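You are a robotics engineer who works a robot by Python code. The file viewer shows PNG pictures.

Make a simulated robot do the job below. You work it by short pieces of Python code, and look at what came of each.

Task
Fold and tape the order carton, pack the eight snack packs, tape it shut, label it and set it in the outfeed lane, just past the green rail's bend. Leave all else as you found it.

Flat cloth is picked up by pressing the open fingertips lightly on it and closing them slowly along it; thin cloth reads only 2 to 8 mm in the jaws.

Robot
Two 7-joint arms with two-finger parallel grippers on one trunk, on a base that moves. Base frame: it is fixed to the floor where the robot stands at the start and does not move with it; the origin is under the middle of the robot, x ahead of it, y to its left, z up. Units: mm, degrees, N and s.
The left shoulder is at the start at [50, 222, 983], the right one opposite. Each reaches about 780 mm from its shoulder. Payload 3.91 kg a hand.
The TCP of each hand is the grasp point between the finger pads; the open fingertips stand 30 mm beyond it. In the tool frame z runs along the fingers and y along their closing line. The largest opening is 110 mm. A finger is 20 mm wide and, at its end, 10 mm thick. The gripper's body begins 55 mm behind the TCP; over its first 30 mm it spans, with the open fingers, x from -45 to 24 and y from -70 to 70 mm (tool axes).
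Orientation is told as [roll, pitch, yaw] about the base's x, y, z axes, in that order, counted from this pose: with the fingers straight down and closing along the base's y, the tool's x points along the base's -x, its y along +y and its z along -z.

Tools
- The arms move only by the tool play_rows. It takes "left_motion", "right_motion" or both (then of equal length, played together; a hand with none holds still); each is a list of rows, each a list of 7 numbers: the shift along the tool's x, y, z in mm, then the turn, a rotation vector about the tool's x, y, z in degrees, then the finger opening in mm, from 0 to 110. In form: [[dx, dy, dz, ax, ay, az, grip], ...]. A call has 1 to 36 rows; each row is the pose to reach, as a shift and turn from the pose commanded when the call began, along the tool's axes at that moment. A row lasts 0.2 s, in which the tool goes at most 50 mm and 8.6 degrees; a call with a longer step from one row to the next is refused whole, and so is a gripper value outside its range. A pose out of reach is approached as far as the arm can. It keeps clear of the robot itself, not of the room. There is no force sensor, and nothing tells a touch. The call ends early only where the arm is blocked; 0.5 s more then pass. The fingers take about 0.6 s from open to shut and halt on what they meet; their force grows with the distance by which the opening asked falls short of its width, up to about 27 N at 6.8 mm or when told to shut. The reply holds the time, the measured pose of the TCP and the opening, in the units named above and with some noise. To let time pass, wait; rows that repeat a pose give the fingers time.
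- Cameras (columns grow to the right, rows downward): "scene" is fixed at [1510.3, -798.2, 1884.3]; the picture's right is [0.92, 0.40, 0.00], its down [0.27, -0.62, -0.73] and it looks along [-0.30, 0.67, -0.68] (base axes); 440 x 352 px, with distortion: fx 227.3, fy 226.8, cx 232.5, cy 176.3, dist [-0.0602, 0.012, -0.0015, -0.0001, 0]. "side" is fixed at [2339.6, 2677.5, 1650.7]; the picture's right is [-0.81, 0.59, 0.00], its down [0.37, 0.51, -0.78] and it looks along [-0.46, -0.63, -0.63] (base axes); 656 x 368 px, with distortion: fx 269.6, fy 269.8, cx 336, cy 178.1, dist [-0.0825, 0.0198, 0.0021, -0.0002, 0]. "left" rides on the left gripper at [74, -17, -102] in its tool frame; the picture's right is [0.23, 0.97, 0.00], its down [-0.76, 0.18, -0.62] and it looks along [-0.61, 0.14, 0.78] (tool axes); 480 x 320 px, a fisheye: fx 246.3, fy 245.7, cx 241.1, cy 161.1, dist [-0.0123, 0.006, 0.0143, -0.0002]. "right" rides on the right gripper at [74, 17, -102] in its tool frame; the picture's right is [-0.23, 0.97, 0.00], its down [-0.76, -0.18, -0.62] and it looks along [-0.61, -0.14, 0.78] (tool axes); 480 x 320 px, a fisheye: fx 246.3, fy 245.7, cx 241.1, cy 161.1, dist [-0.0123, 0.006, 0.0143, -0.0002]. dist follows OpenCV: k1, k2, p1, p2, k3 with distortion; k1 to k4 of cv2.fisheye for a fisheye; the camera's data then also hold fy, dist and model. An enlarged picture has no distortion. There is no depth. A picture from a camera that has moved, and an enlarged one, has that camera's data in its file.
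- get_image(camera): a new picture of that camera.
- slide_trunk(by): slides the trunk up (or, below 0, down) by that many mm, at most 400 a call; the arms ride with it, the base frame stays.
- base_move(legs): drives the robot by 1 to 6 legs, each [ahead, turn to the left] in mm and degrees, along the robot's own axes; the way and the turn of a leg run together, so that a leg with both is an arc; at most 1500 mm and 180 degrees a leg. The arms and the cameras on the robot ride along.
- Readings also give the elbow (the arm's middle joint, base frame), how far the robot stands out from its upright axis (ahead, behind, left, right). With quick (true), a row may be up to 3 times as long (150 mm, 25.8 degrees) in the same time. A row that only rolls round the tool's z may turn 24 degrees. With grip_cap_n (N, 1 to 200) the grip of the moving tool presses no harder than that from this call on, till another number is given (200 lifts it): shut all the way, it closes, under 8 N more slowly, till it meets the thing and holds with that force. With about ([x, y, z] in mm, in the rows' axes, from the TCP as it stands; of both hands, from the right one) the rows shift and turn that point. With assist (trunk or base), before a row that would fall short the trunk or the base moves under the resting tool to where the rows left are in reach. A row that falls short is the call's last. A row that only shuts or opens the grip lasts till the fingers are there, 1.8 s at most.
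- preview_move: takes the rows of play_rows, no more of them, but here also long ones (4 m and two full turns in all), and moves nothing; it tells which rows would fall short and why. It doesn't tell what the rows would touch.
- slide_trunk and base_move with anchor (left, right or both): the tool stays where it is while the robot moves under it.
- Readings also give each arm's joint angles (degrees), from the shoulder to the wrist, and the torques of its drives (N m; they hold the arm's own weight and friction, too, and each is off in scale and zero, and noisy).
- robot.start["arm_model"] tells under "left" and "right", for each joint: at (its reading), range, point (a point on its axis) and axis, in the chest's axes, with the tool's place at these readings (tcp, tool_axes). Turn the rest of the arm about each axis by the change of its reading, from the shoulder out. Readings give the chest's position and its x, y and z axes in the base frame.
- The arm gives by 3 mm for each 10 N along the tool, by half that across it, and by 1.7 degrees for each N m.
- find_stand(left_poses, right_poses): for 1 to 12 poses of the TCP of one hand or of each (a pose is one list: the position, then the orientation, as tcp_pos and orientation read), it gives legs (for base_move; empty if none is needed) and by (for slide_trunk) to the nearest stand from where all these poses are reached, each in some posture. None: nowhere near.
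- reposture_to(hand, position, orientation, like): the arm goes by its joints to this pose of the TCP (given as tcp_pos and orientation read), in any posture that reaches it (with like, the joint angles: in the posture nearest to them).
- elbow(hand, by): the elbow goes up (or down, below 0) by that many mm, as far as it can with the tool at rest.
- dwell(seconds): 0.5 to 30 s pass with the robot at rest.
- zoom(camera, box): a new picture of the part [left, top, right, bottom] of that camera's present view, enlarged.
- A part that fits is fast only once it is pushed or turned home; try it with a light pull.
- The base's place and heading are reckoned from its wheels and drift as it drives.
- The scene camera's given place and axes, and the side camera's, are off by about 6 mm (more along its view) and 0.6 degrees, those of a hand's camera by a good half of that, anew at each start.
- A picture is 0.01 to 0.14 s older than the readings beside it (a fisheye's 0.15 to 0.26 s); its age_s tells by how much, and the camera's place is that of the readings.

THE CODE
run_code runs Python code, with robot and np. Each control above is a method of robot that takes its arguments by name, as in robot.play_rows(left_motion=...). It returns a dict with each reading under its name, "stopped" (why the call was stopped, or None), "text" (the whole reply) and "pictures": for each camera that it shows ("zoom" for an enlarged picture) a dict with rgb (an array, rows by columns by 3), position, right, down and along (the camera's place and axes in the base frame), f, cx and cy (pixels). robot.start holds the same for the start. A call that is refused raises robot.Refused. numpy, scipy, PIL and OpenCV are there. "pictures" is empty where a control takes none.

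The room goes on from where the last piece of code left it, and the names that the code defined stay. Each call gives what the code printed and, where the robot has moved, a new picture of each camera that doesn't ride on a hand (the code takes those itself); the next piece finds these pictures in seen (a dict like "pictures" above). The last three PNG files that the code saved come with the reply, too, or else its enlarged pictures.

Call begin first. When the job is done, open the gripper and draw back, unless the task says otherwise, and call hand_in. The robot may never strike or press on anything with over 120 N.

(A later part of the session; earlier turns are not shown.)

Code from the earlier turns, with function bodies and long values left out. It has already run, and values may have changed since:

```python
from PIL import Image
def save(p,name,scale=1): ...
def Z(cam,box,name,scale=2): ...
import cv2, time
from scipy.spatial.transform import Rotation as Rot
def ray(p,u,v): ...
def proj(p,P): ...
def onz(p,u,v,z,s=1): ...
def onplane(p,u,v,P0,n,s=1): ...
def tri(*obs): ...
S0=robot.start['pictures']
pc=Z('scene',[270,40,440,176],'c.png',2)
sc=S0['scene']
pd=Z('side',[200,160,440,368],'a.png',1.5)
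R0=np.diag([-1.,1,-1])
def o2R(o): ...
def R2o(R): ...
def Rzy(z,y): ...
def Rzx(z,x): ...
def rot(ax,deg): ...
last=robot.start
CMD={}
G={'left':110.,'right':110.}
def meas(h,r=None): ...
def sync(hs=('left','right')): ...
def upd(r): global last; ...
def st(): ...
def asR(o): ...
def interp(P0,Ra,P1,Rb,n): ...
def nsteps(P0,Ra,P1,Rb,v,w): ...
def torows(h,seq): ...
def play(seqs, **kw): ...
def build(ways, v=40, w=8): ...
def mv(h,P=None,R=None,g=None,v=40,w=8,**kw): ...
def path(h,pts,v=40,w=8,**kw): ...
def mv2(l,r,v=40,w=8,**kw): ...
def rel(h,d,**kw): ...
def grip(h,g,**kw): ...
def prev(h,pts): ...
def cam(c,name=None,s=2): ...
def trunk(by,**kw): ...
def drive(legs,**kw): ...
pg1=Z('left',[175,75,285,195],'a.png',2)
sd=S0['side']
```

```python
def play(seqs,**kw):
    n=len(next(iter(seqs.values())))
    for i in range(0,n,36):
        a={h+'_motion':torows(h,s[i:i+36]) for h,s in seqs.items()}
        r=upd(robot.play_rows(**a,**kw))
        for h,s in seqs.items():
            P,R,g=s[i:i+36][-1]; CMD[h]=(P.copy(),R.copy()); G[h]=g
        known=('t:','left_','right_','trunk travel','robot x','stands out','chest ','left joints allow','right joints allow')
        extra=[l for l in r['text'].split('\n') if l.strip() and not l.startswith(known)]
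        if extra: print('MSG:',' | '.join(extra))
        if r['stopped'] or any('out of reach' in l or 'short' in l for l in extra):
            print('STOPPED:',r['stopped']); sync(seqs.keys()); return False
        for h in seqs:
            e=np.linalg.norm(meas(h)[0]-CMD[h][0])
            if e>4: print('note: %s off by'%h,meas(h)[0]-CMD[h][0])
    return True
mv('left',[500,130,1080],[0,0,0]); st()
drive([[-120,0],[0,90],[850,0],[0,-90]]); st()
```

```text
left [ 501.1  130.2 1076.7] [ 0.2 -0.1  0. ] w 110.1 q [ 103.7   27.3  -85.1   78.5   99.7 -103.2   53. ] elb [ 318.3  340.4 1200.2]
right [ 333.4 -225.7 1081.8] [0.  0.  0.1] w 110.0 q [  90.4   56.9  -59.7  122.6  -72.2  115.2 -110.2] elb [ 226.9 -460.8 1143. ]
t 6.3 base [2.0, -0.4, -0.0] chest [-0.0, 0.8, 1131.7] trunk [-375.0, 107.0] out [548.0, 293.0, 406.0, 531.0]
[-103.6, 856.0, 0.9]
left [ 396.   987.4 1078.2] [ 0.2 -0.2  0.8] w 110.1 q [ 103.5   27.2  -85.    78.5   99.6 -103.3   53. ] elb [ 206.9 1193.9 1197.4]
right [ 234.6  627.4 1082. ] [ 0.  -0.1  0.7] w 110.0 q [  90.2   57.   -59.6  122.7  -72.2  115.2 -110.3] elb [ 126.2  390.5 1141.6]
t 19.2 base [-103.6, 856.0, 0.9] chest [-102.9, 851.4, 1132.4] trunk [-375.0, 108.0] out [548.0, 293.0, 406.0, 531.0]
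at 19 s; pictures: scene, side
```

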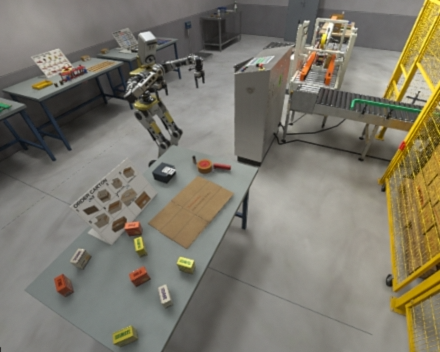

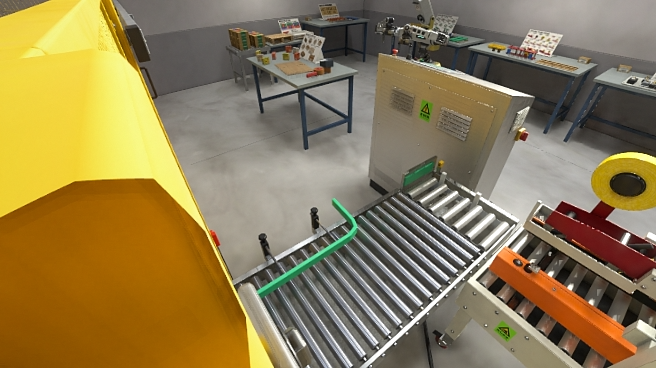

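```python
print(tri((sc,270,68),(sd,379,55)))
mv('left',[430,860,1080],[0,0,0]); st()
```

```text
(array([ 964.4, 1305.1, 1202.8]), [27.4, 27.4])
left [ 428.9  857.7 1078.4] [ 0.3  0.2 -0.2] w 110.1 q [ 103.1    0.5  -84.3   49.7   96.5 -103.1   49.8] elb [ 234.5 1059.6 1202.4]
right [ 234.6  627.3 1082. ] [ 0.  -0.1  0.7] w 110.0 q [  90.3   57.   -59.7  122.7  -72.2  115.3 -110.3] elb [ 126.2  390.5 1141.6]
t 20.5 base [-103.6, 855.9, 0.9] chest [-102.9, 851.4, 1132.4] trunk [-375.0, 108.0] out [581.0, 293.0, 293.0, 531.0]
at 20 s; pictures: scene, side
```

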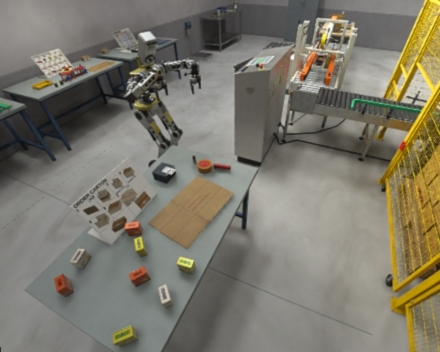

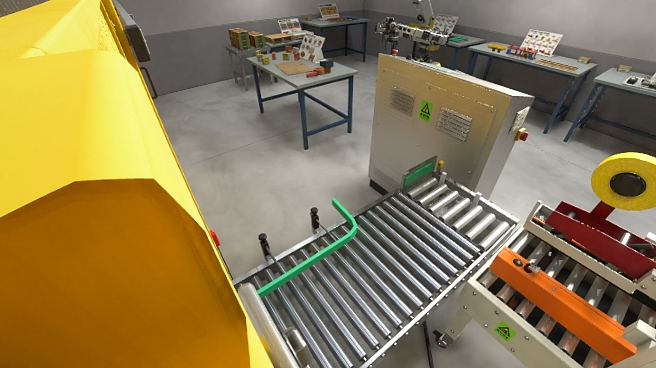

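```python
r=drive([[900,0]]); 
if not r['stopped']: r=drive([[900,0]])
if not r['stopped']: r=drive([[0,-90],[950,0]])
st()
```

```text
[788.7, 861.0, -0.2]
[1683.3, 865.0, -0.5]
[1660.0, -86.7, -92.5]
left [1633.8 -615.7 1078.2] [  0.1   0.  -93.6] w 110.1 q [ 103.     0.6  -84.2   50.    96.4 -103.    49.9] elb [1848.7 -435.1 1201. ]
right [1415.3 -407.2 1082.8] [  0.    0.  -92.6] w 110.0 q [  90.2   57.   -59.6  122.7  -72.2  115.3 -110.3] elb [1185.5 -288.  1142.6]
t 38.7 base [1660.0, -86.7, -92.5] chest [1658.2, -85.6, 1132.3] trunk [-375.0, 108.0] out [580.0, 293.0, 293.0, 531.0]
at 39 s; pictures: scene, side
```

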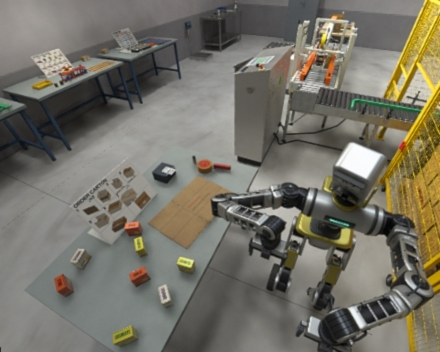

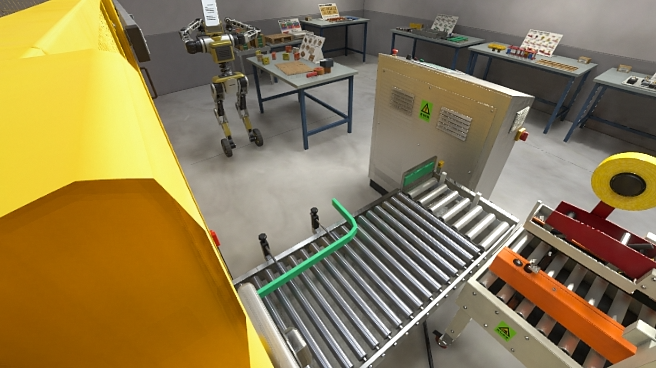

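```python
r=drive([[0,-87.5]]); st()
Z('side',[170,0,370,170],'a.png',1.5)
pl=cam('left','b.png'); pr=cam('right','c.png')
```

```text
[1657.8, -85.8, -178.7]
left [1126.5  -96.  1077.6] [   0.2    0.  -179.8] w 110.1 q [ 103.     0.4  -84.2   49.8   96.3 -103.    49.9] elb [1325.2 -293.9 1201.4]
right [1321.5  136.3 1081.6] [   0.    -0.1 -178.9] w 110.0 q [  90.1   57.1  -59.5  122.8  -72.2  115.2 -110.3] elb [1422.   373.8 1143.5]
t 42.7 base [1657.8, -85.8, -178.7] chest [1658.2, -85.7, 1132.2] trunk [-375.0, 108.0] out [580.0, 293.0, 293.0, 532.0]
at 43 s; pictures: scene, side, a.png, b.png, c.png
```

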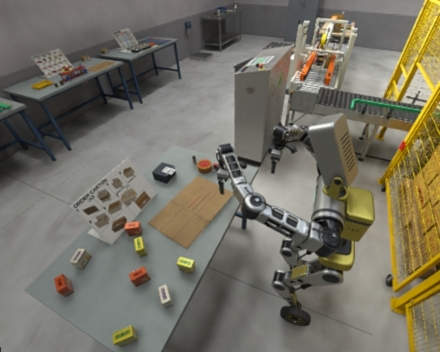

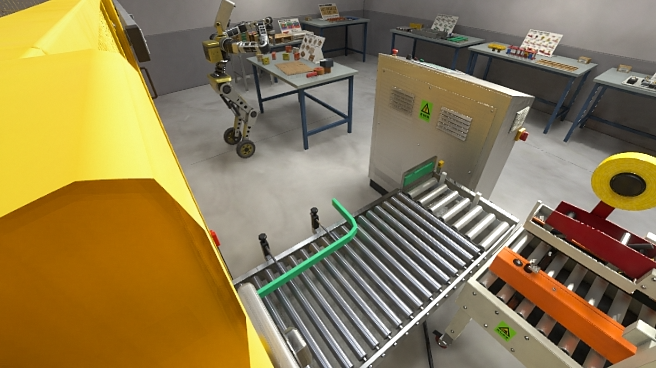

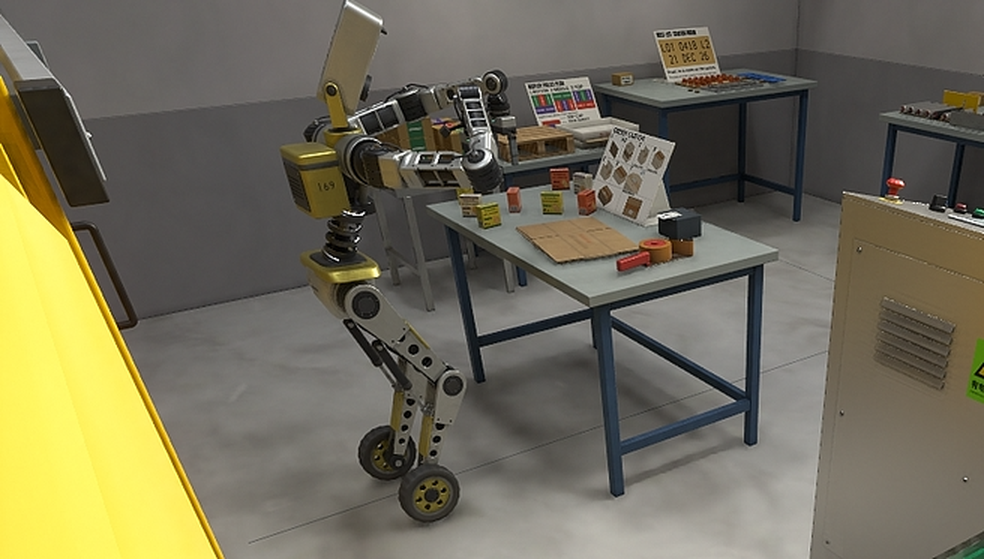

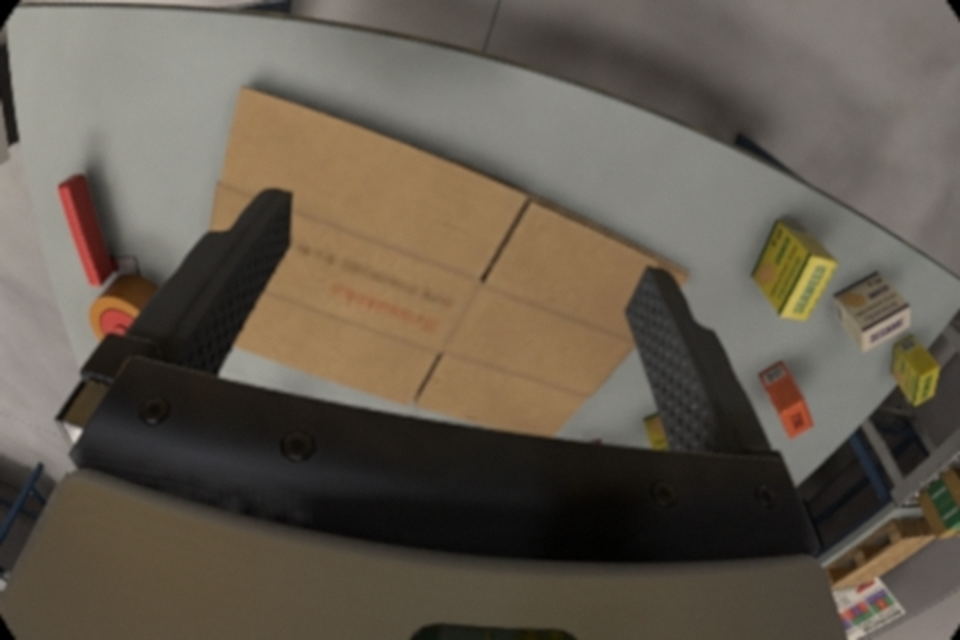

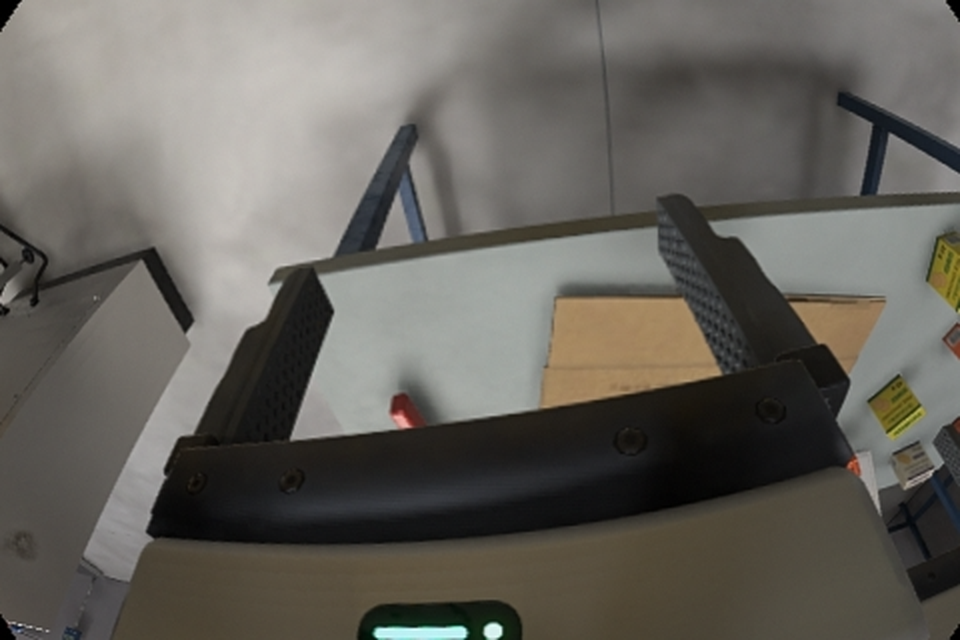

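```python
def D(yaw=0,tilt=0,roll=0):
    # fingers down, natural; tilt forward (fingers away from the camera side), yaw left relative to facing -x
    return rot([0,0,1],180+yaw)@rot([0,1,0],-tilt)@rot([1,0,0],roll)@R0
print(R2o(D(0,35)),D(0,35)[:,2])
mv('left',[1200,-330,1050],D(0,0))
trunk(-130)
mv('right',[1230,20,850],D(0,30)); st()
pr=cam('right','a.png')
```

```text
[  0. -35. 180.] [-0.6  0.  -0.8]
left [1199.1 -331.   919.2] [   0.1    0.  -179.8] w 110.1 q [  99.3   47.7  -82.5   94.    97.4 -104.    46.7] elb [1406.3 -520.8 1041.2]
right [1229.6   19.9  848.1] [  -0.2  -30.1 -179.9] w 110.0 q [  85.5   39.4  -82.8  125.7 -120.4   93.5  -95.3] elb [1360.5  307.4  984.8]
t 48.5 base [1657.8, -85.8, -178.7] chest [1658.5, -84.9, 1001.2] trunk [-245.0, 238.0] out [513.0, 293.0, 495.0, 457.0]
at 48 s; pictures: scene, side, a.png
```

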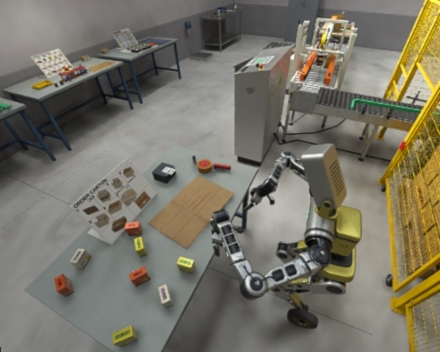

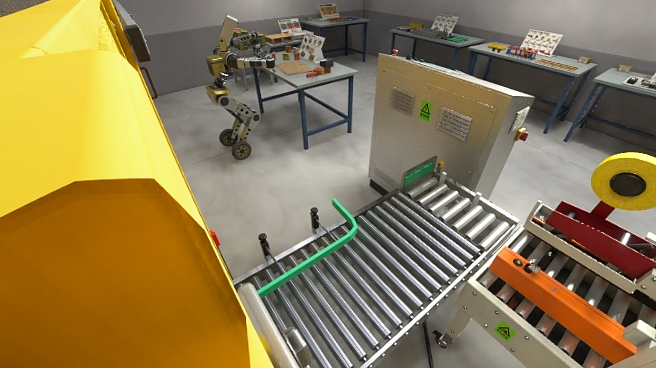

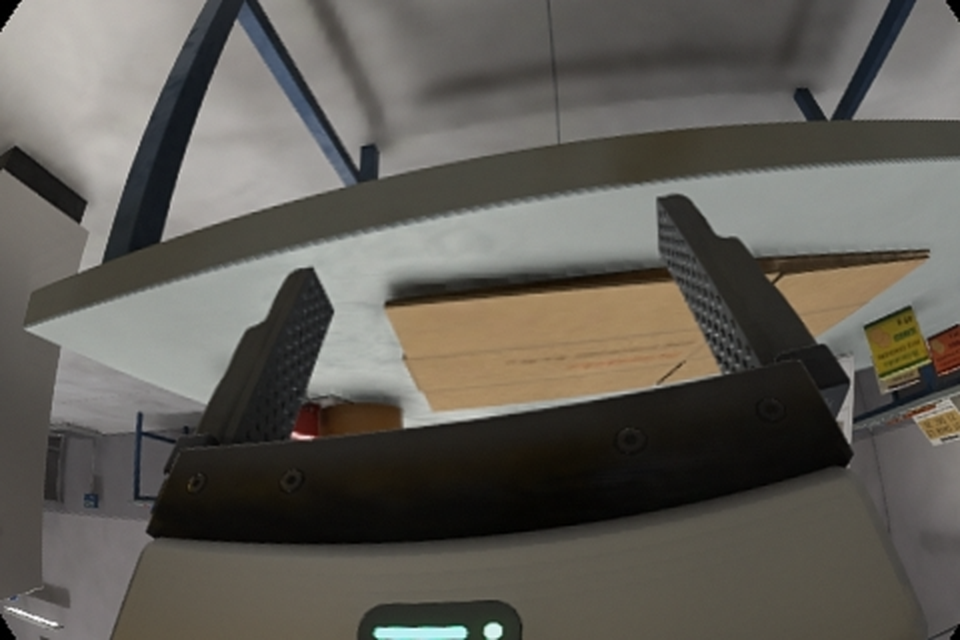

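```python
def flip(p):
    q=dict(p); h,w=p['rgb'].shape[:2]; q['rgb']=np.ascontiguousarray(p['rgb'][::-1,::-1]); q['right']=-np.array(p['right']); q['down']=-np.array(p['down']); q['cx']=w-1-p['cx']; q['cy']=h-1-p['cy']; return q
def up(p,s=2):
    q=dict(p); im=Image.fromarray(p['rgb']); q['rgb']=np.array(im.resize((int(im.width*s),int(im.height*s)),Image.LANCZOS)); q['f']=p['f']*s
    if 'fy' in p: q['fy']=p['fy']*s
    q['cx']=(p['cx']+.5)*s-.5; q['cy']=(p['cy']+.5)*s-.5; return q
SZ={'left':(480,320),'right':(480,320),'scene':(440,352),'side':(656,368)}
def full(c,name=None,s=2):
    p=robot.get_image(camera=c)['pictures'][c]
    if c in('left','right') and p['down'][2]>0: p=flip(p)
    p=up(p,s)
    if name: save(p,name)
    return p
def look(c,P,half,name=None,s=2,asp=1):
    p=robot.get_image(camera=c)['pictures'][c]; u,v=proj(p,P)[0]; W,H=SZ[c]
    hw=min(half*asp,W/2); hh=min(half,H/2)
    u=np.clip(u,hw,W-hw); v=np.clip(v,hh,H-hh)
    q=robot.zoom(camera=c,box=[int(u-hw),int(v-hh),int(u+hw),int(v+hh)])['pictures']['zoom']
    if c in('left','right') and q['down'][2]>0: q=flip(q)
    q=up(q,s)
    if name: save(q,name)
    return q
def draw(p,lines=(),pts=(),name='a.png',col=(0,255,255)):
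    im=p['rgb'].copy()
    for L in lines:
        L=np.array(L,float); Q=np.concatenate([np.linspace(L[i],L[i+1],12) for i in range(len(L)-1)])
        uv=proj(p,Q); cv2.polylines(im,[np.round(uv*8).astype(np.int32)],False,col,1,cv2.LINE_AA,3)
    for i,P in enumerate(pts):
        u,v=proj(p,P)[0]; cv2.drawMarker(im,(int(round(u)),int(round(v))),(255,0,255),cv2.MARKER_CROSS,11,1); cv2.putText(im,str(i),(int(u)+5,int(v)-5),0,.45,(255,0,255),1)
    Image.fromarray(im).save(name)
mv('right',[1250,-60,790],D(0,45))
p1=full('right','a.png')
p2=look('right',[1075,-50,770],60,'b.png')
p3=look('right',[1075,-90,770],28,'c.png')
```

```text
at 50 s; pictures: scene, side, a.png, b.png, c.png
```

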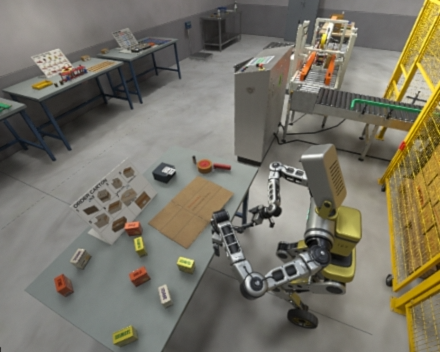

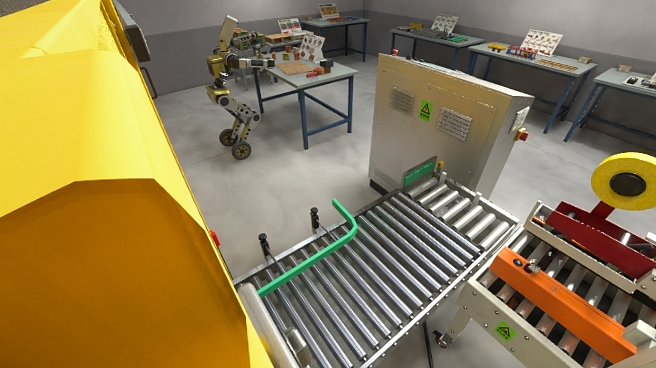

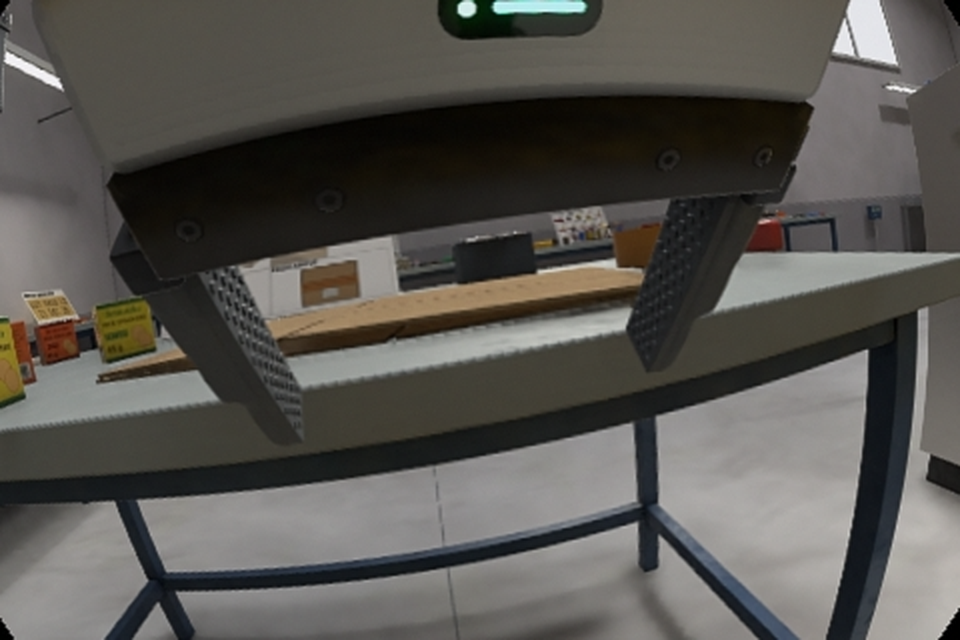

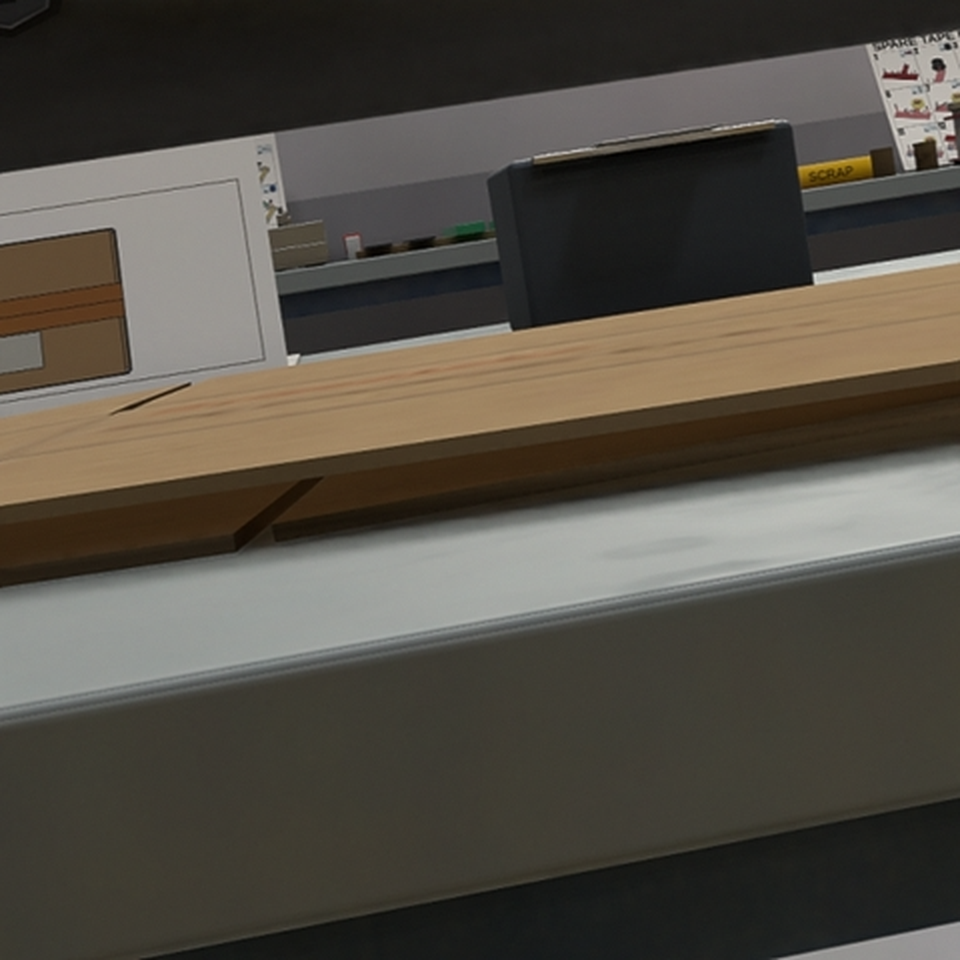

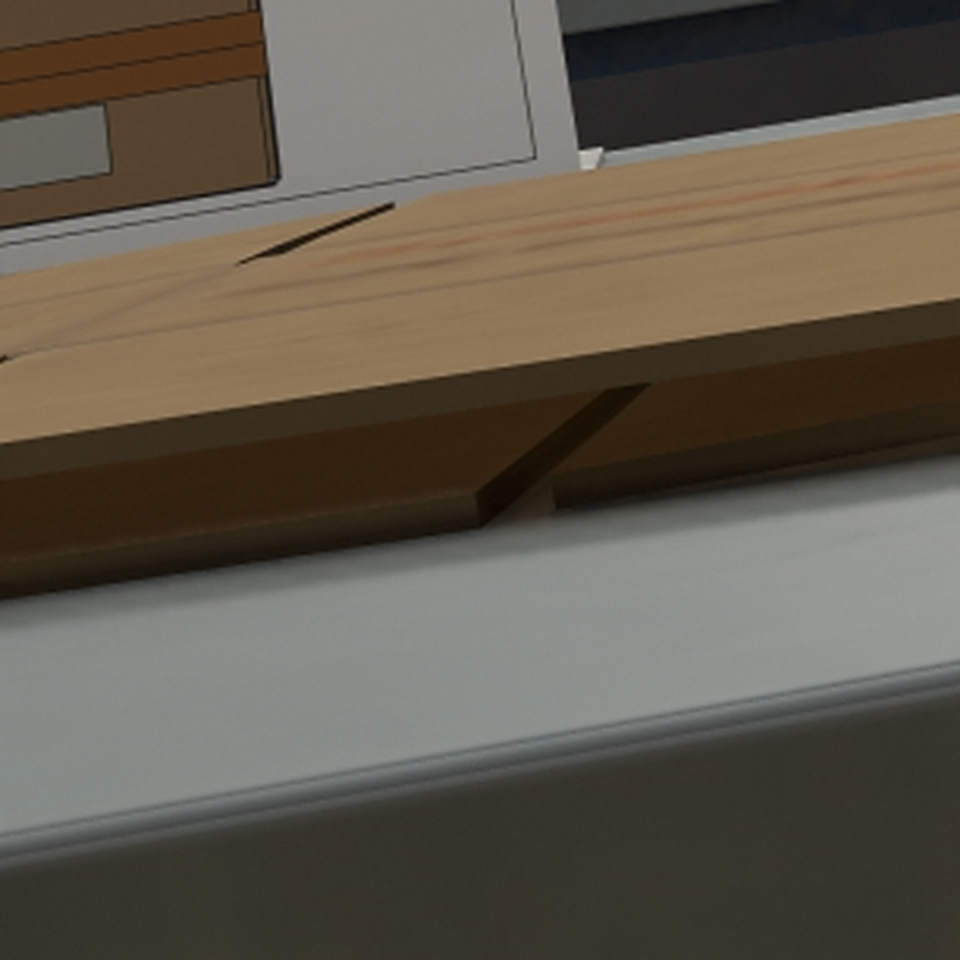

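```python
mv('right',[1270,60,930],D(0,10))
trunk(60)
mv('right',[1260,100,980],D(0,0))
drive([[200,0]]); st()
pL=full('left','a.png'); pR=full('right','b.png')
Z('side',[170,0,370,170],'c.png',1.5)
```

```text
[1457.7, -87.4, -179.4]
left [ 997.5 -331.   980.2] [  0.1   0.1 179.9] w 110.1 q [  98.9   47.7  -82.1   94.1   97.2 -104.1   46.8] elb [1202.8 -522.8 1099.6]
right [1060.2  100.6  980.4] [  0.2   0.  179.9] w 110.0 q [  98.3   49.6  -79.1  111.5  -78.4  103.8 -115.3] elb [1195.6  344.9 1098.9]
t 55.6 base [1457.7, -87.4, -179.4] chest [1459.3, -88.6, 1062.9] trunk [-305.0, 177.0] out [513.0, 293.0, 495.0, 501.0]
at 56 s; pictures: scene, side, a.png, b.png, c.png
```

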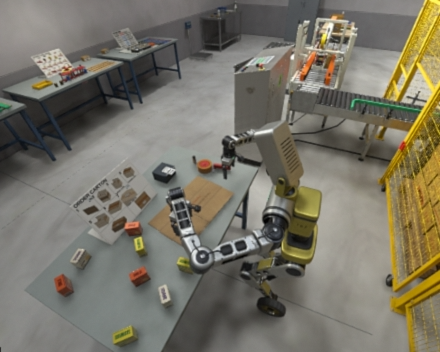

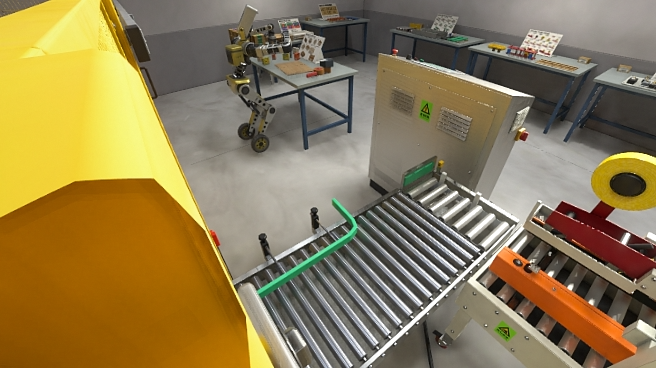

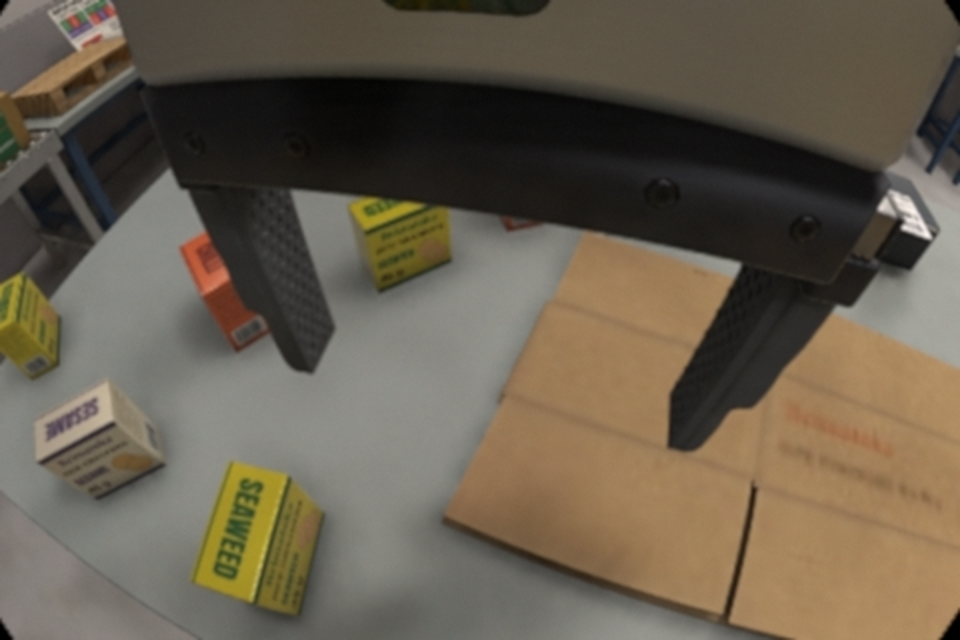

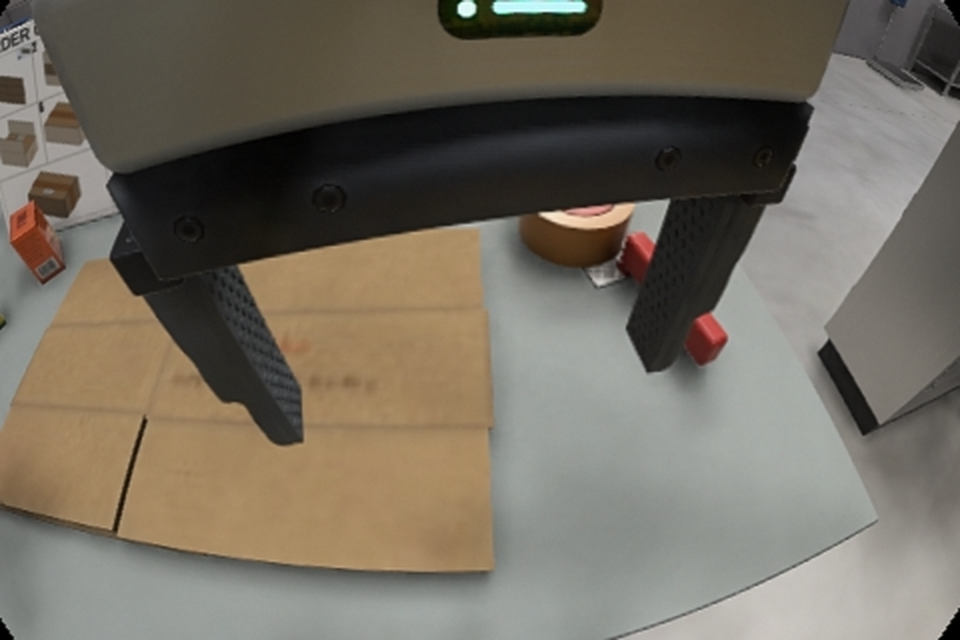

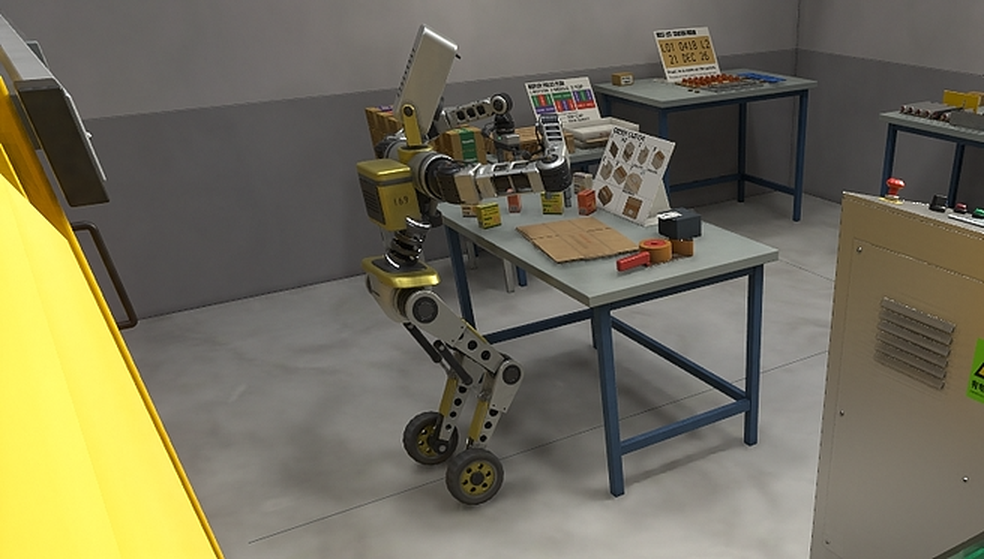

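```python
print(tri((pL,754,485),(pR,146,418)),tri((pL,722,617),(pR,114,531)),tri((pL,445,519),(pR,0,504)),tri((pL,588,232),(pR,84,262)))
for uv in [(493,570),(492,427),(487,310),(479,230)]: print(onz(pR,*uv,774))
print('table corner',onz(pR,877,520,760),onz(pR,610,638,760))
mv('left',[950,-230,960],D(0,42))
q=look('left',[580,-230,900],100,'a.png',2.5,asp=1.3)
```

```text
(array([ 939.4, -141.8,  776.5]), [1.1, 1.1]) (array([1033.7, -163.4,  776.5]), [2.0, 2.0]) (array([ 987.5, -355.3,  735.8]), [1.2, 1.2]) (array([ 710.2, -288.1,  774.2]), [0.2, 0.2])
[1090.2  104.4  774. ]
[993.3 128.  774. ]
[891.3 149.9 774. ]
[794.8 166.4 774. ]
table corner [1163.9  408.   760. ] [1153.6  164.4  760. ]
at 57 s; pictures: scene, side, a.png
```

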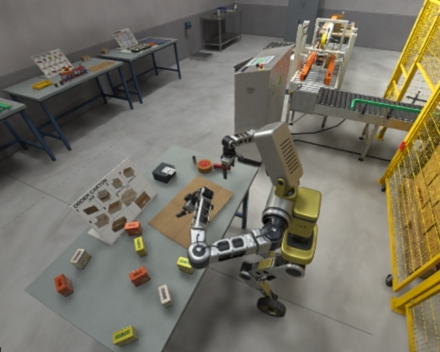

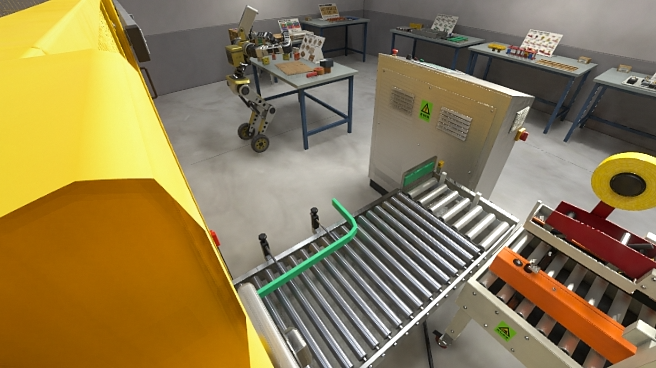

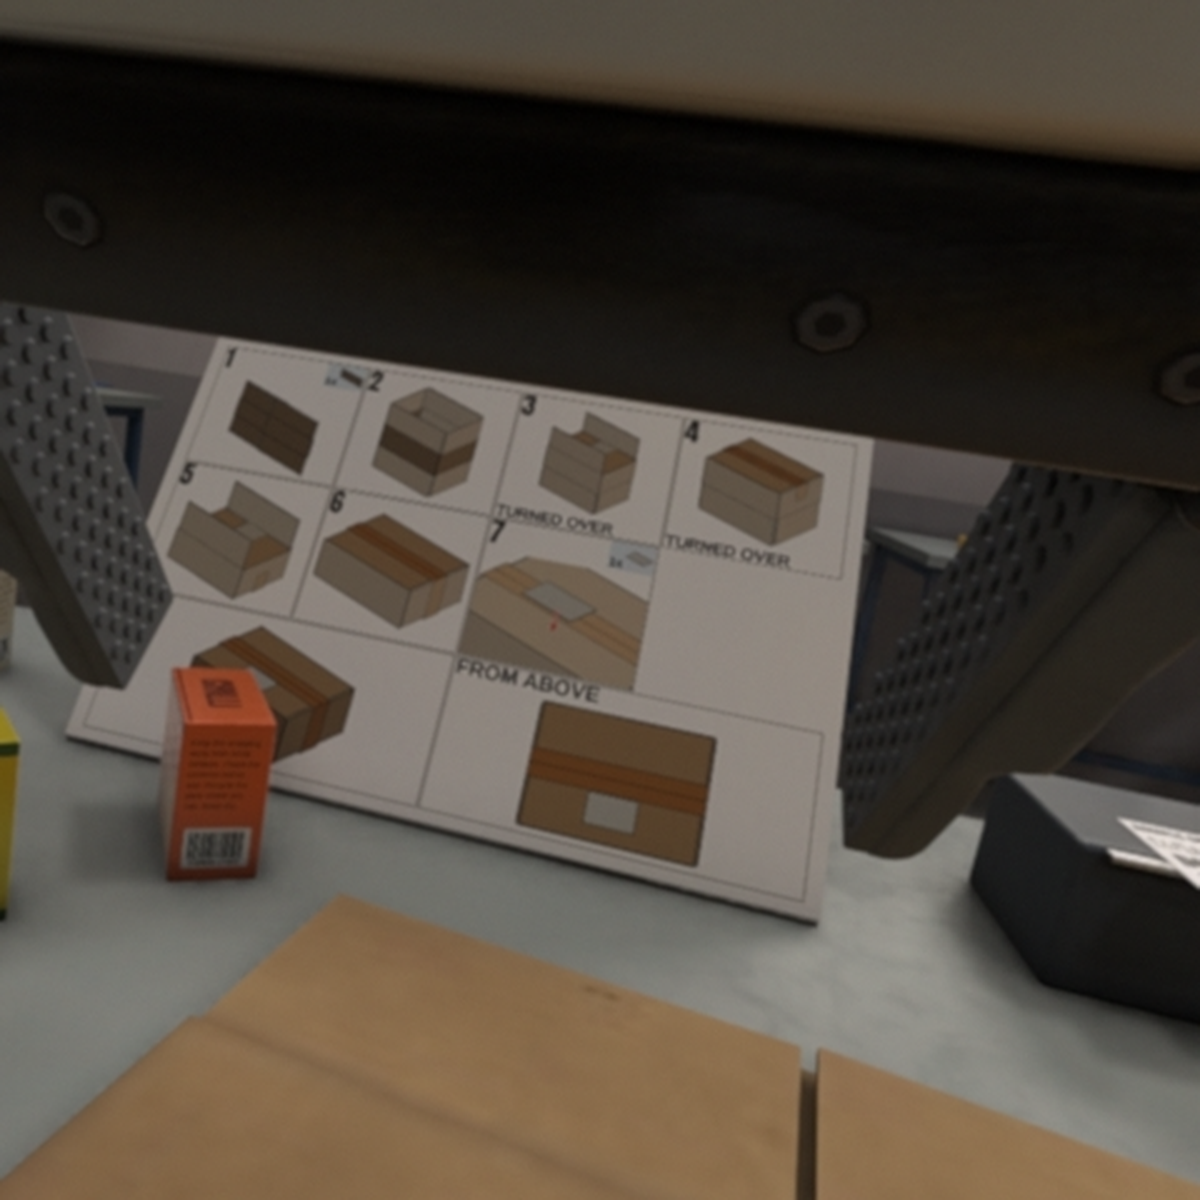

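```python
def zq(c,q,u,v,half,name,s=2):
    o,d=ray(q,u,v); return look(c,o+d*500,half,name,s)
zq('left',q,680,480,32,'a.png')
zq('left',q,320,540,32,'b.png')
zq('left',q,600,700,36,'c.png')
```

```text
at 57 s; pictures: a.png, b.png, c.png
```

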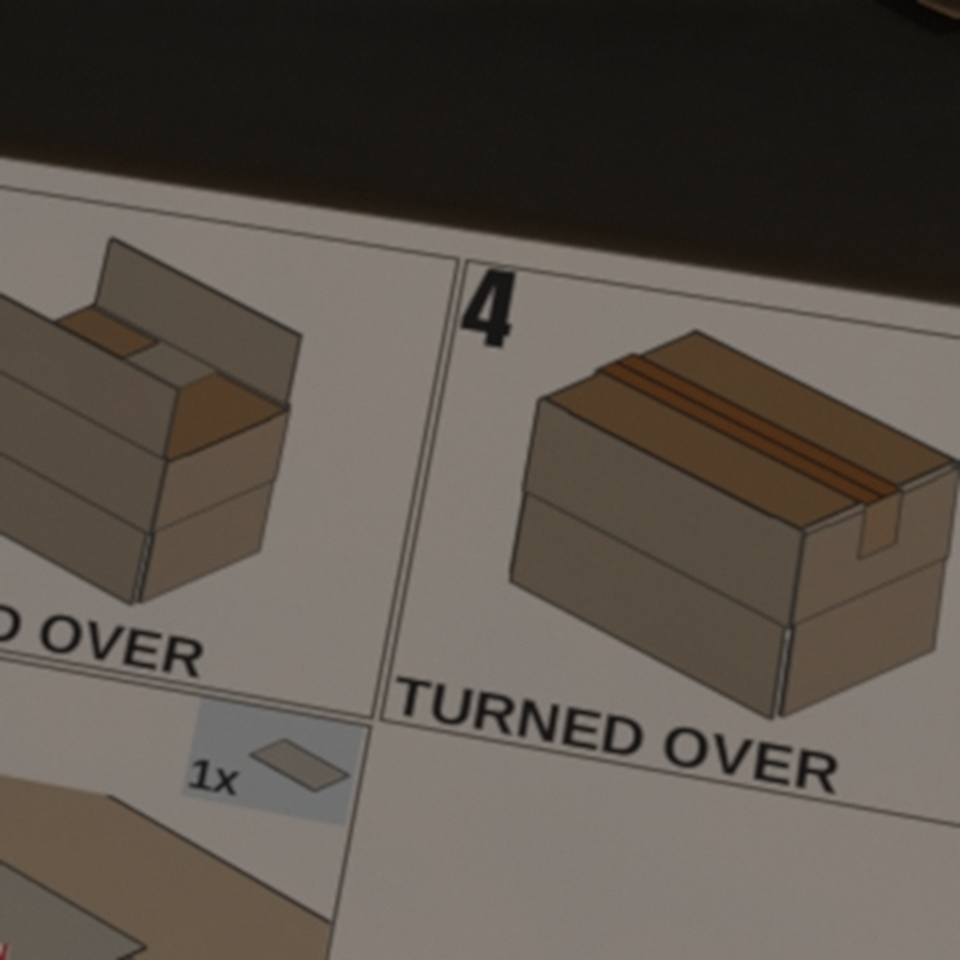

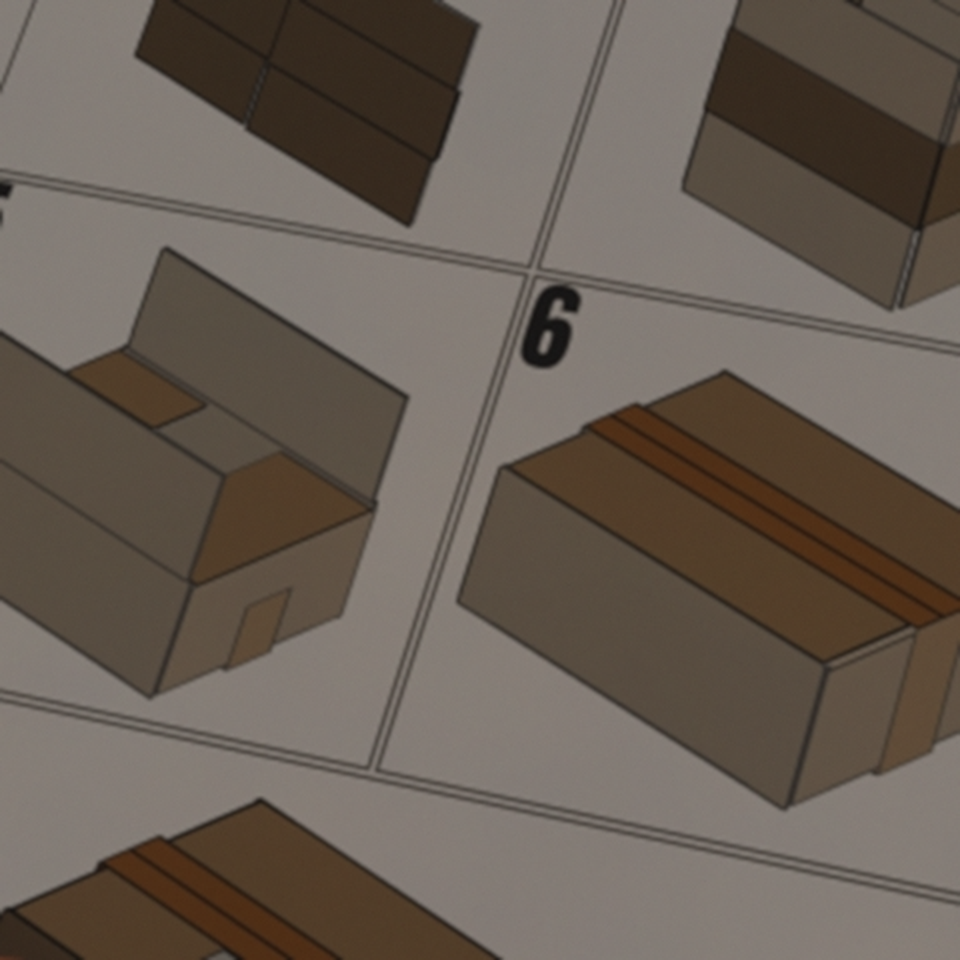

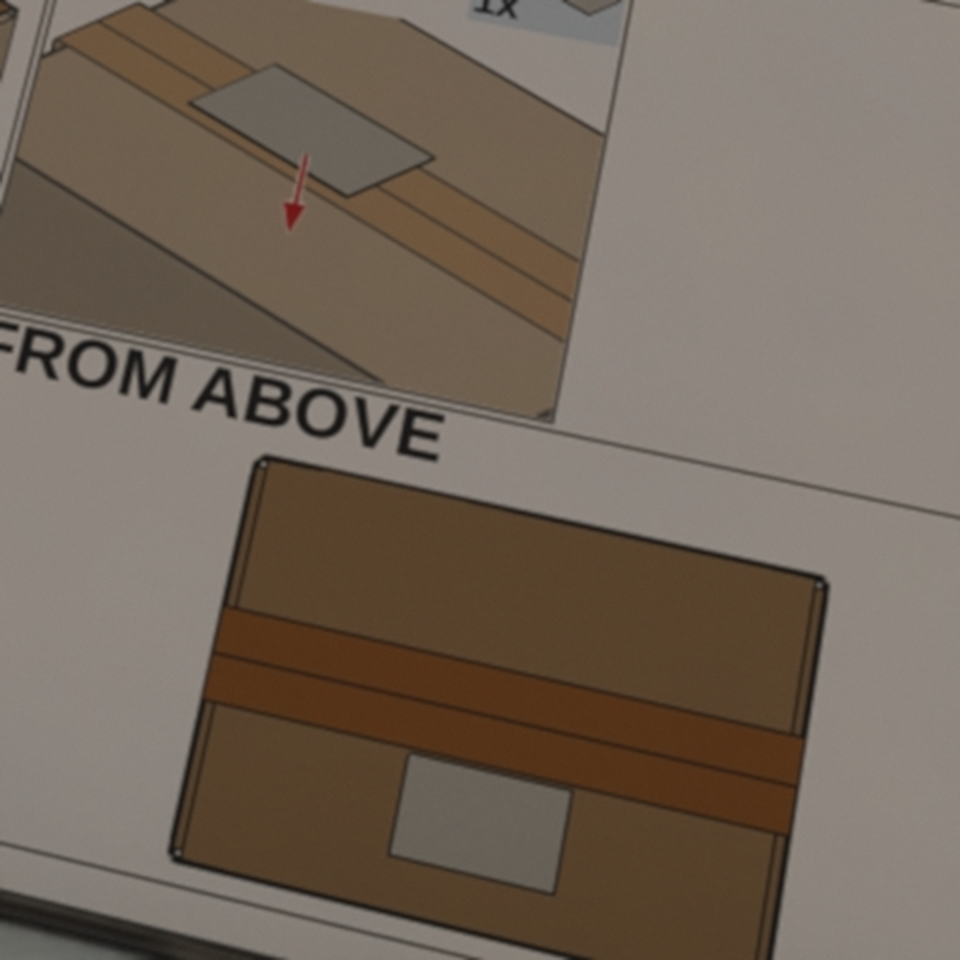

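```python
views={'left':[],'right':[]}
def grab(h):
    robot.dwell(seconds=0.5)
    r=robot.zoom(camera=h,box=[130,0,350,215]); p=r['pictures']['zoom']
    r2=robot.get_image(camera=h); 
    views[h].append(dict(p=p,f=r2['pictures'][h],pose=meas(h)))
for P,R in [([1000,-400,980],D(0,0)),([1060,-470,960],D(0,15)),([1020,-350,960],D(45,10)),([960,-330,960],D(80,15)),([1060,-600,980],D(-30,5)),([950,-500,1000],D(10,-20)),([1000,-450,960],D(20,10,20)),([1000,-450,960],D(20,10,-20))]:
    ok=mv('left',P,R); grab('left')
mv('left',[1130,-520,1000],D(0,0))
ims=[cv2.resize(v['p']['rgb'],(320,320)) for v in views['left']]
Image.fromarray(np.vstack([np.hstack(ims[:4]),np.hstack(ims[4:8])])).save('a.png'); st()
```

```text
left [1129.7 -520.3 1002.3] [ -0.1  -0.4 179.9] w 110.1 q [ 134.2   85.8 -109.1  108.   101.2 -112.4   23.1] elb [1383.5 -609.3 1076.4]
right [1058.7   99.1  980. ] [  0.2   0.  179.8] w 110.0 q [  99.3   49.3  -78.6  110.7  -77.4  104.8 -115.3] elb [1196.4  341.  1089.8]
t 76.9 base [1458.0, -90.6, -179.4] chest [1456.8, -89.3, 1053.4] trunk [-296.0, 186.0] out [442.0, 293.0, 576.0, 500.0]
at 77 s; pictures: scene, side, a.png
```

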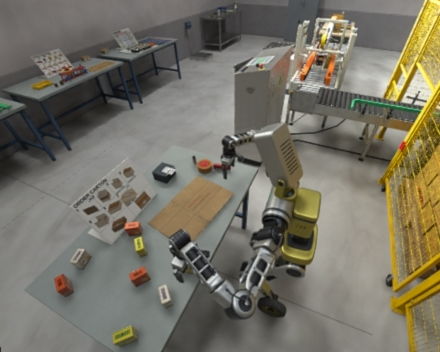

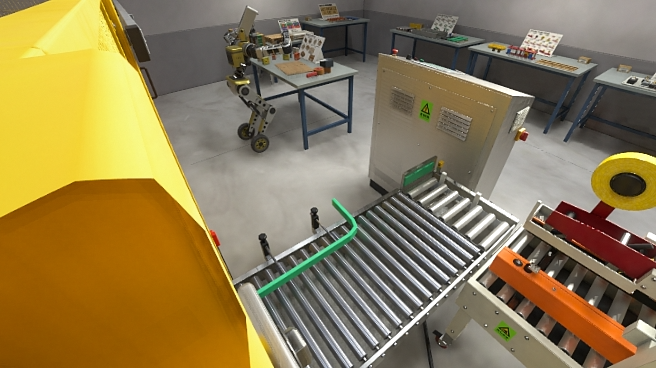

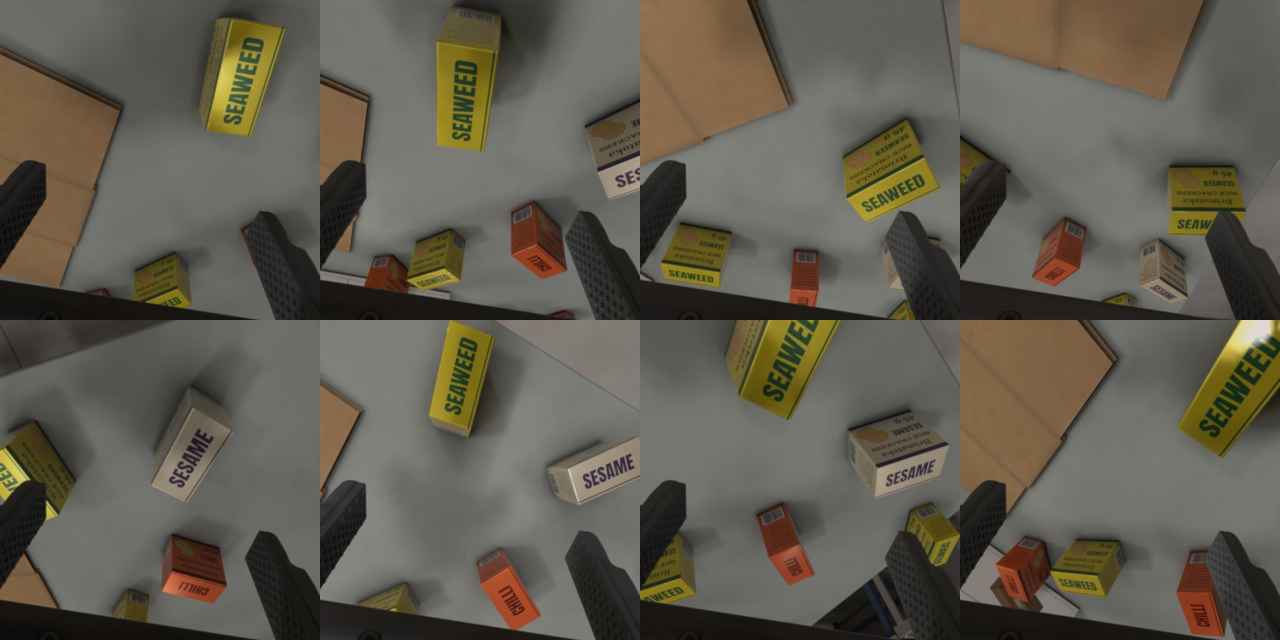

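```python
mv('left',[1200,-620,1000],D(40,0))
for P,R in [([1000,200,980],D(0,10)),([1050,250,950],D(10,15)),([980,120,950],D(-50,10)),([1000,330,960],D(30,5)),([950,250,980],D(0,-10)),([1000,-100,960],D(60,15)),([1060,-260,980],D(70,5)),([1000,-280,960],D(60,15,15)),([950,-200,940],D(30,25))]:
    ok=mv('right',P,R); grab('right')
mv('right',[1060,100,980],D(0,0))
ims=[cv2.resize(v['p']['rgb'],(320,320)) for v in views['right']]
Image.fromarray(np.vstack([np.hstack(ims[:3]),np.hstack(ims[3:6]),np.hstack(ims[6:9])])).save('a.png'); st()
from scipy.optimize import least_squares
sift=cv2.SIFT_create(contrastThreshold=0.015)
allv=[(h,v) for h in views for v in views[h]]
for h,v in allv:
    g=cv2.cvtColor(up(v['p'],2)['rgb'],cv2.COLOR_RGB2GRAY); kp,de=sift.detectAndCompute(g,None)
    p=v['p']; uv=(np.array([k.pt for k in kp])-0.25+.5)/2-.5
    c=np.c_[(uv[:,0]-p['cx'])/p['f'],(uv[:,1]-p['cy'])/p['f'],np.ones(len(uv))]; M=np.stack([p['right'],p['down'],p['along']],1)
    d=c@M.T; v['d']=d/np.linalg.norm(d,axis=1)[:,None]; v['de']=de
bf=cv2.BFMatcher(); pairs=[]
for i in range(len(allv)):
    for j in range(i):
        a,b=allv[i][1],allv[j][1]; ms=[m for m,n in bf.knnMatch(a['de'],b['de'],k=2) if m.distance<0.75*n.distance]
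        if not ms: continue
        da=a['d'][[m.queryIdx for m in ms]]; db=b['d'][[m.trainIdx for m in ms]]; oa=a['p']['position']; ob=b['p']['position']
        n=np.cross(da,db); s=np.linalg.norm(n,axis=1); e=(n@(ob-oa))/s; t=np.einsum('ij,ij->i',np.cross(ob-oa,db),n)/s**2; X=oa+da*t[:,None]
        k=(abs(e)<8)&(X[:,2]>740)&(X[:,2]<880)&(s>0.08)
        if k.sum()>=4: pairs.append((i,j,da[k],db[k]))
print(len(pairs),sum(len(p[2]) for p in pairs))
def resid(x):
    O=[];Rs=[]
    for i,(h,v) in enumerate(allv):
        y=x[:6] if h=='left' else x[6:12]; Rt=v['pose'][1]; z=x[12+6*i:18+6*i]
        O.append(v['p']['position']+Rt@y[:3]+z[:3]); Rs.append(Rot.from_rotvec(np.radians(Rt@y[3:]+z[3:])).as_matrix())
    out=[]
    for i,j,da,db in pairs:
        n=np.cross(da@Rs[i].T,db@Rs[j].T); e=(n@(O[j]-O[i]))/np.linalg.norm(n,axis=1); out.append(e/0.5/np.sqrt(max(1,len(e)/15)))
    pri=np.r_[[3,3,3,.35,.35,.35]*2,[.4,.4,.4,.08,.08,.08]*len(allv)]
    return np.concatenate(out+[x/pri])
x0=np.zeros(12+6*len(allv)); sol=least_squares(resid,x0,loss='soft_l1')
np.set_printoptions(precision=2)
print(sol.x[:12]); print(np.sqrt(np.diag(np.linalg.inv(sol.jac.T@sol.jac)))[:12]); print(np.median(abs(resid(x0)[:-len(x0)])),np.median(abs(resid(sol.x)[:-len(x0)])))
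np.set_printoptions(precision=1)
```

```text
MSG: left hand out of reach, approached as far as the arm can: row 2 (row 2: joint 6 at its end (1 is at the shoulder); short by 22.0 mm and 7.0 degrees)
STOPPED: None
MSG: right hand out of reach, approached as far as the arm can: row 10 (row 10: joint 7 at its end (1 is at the shoulder); short by 14.0 mm and 5.0 degrees)
STOPPED: None
MSG: right hand out of reach, approached as far as the arm can: row 2 (row 2: joint 7 at its end (1 is at the shoulder); short by 14.0 mm and 4.0 degrees)
STOPPED: None
left [1144.9 -543.4 1000. ] [   0.1    0.  -170.8] w 110.1 q [ 135.    89.3 -107.7  107.3   99.1 -115.7   28.3] elb [1396.8 -608.6 1062.9]
right [1062.7   97.3  979.9] [  0.   -0.3 179.8] w 110.0 q [ 101.5   49.3  -80.6  111.4  -76.3  103.9 -114.6] elb [1196.5  343.5 1096.9]
t 100.0 base [1458.0, -90.6, -179.4] chest [1458.5, -88.2, 1049.9] trunk [-291.0, 191.0] out [437.0, 293.0, 575.0, 499.0]
55 2087
[-3.32  4.7   8.27  0.17 -0.15 -0.09 -1.75 -1.26  5.78 -0.15 -0.02 -0.14]
[0.86 0.62 1.29 0.1  0.1  0.13 1.26 0.95 1.46 0.12 0.13 0.15]
1.4318126088407594 0.19357277603506193
at 100 s; pictures: scene, side, a.png
```

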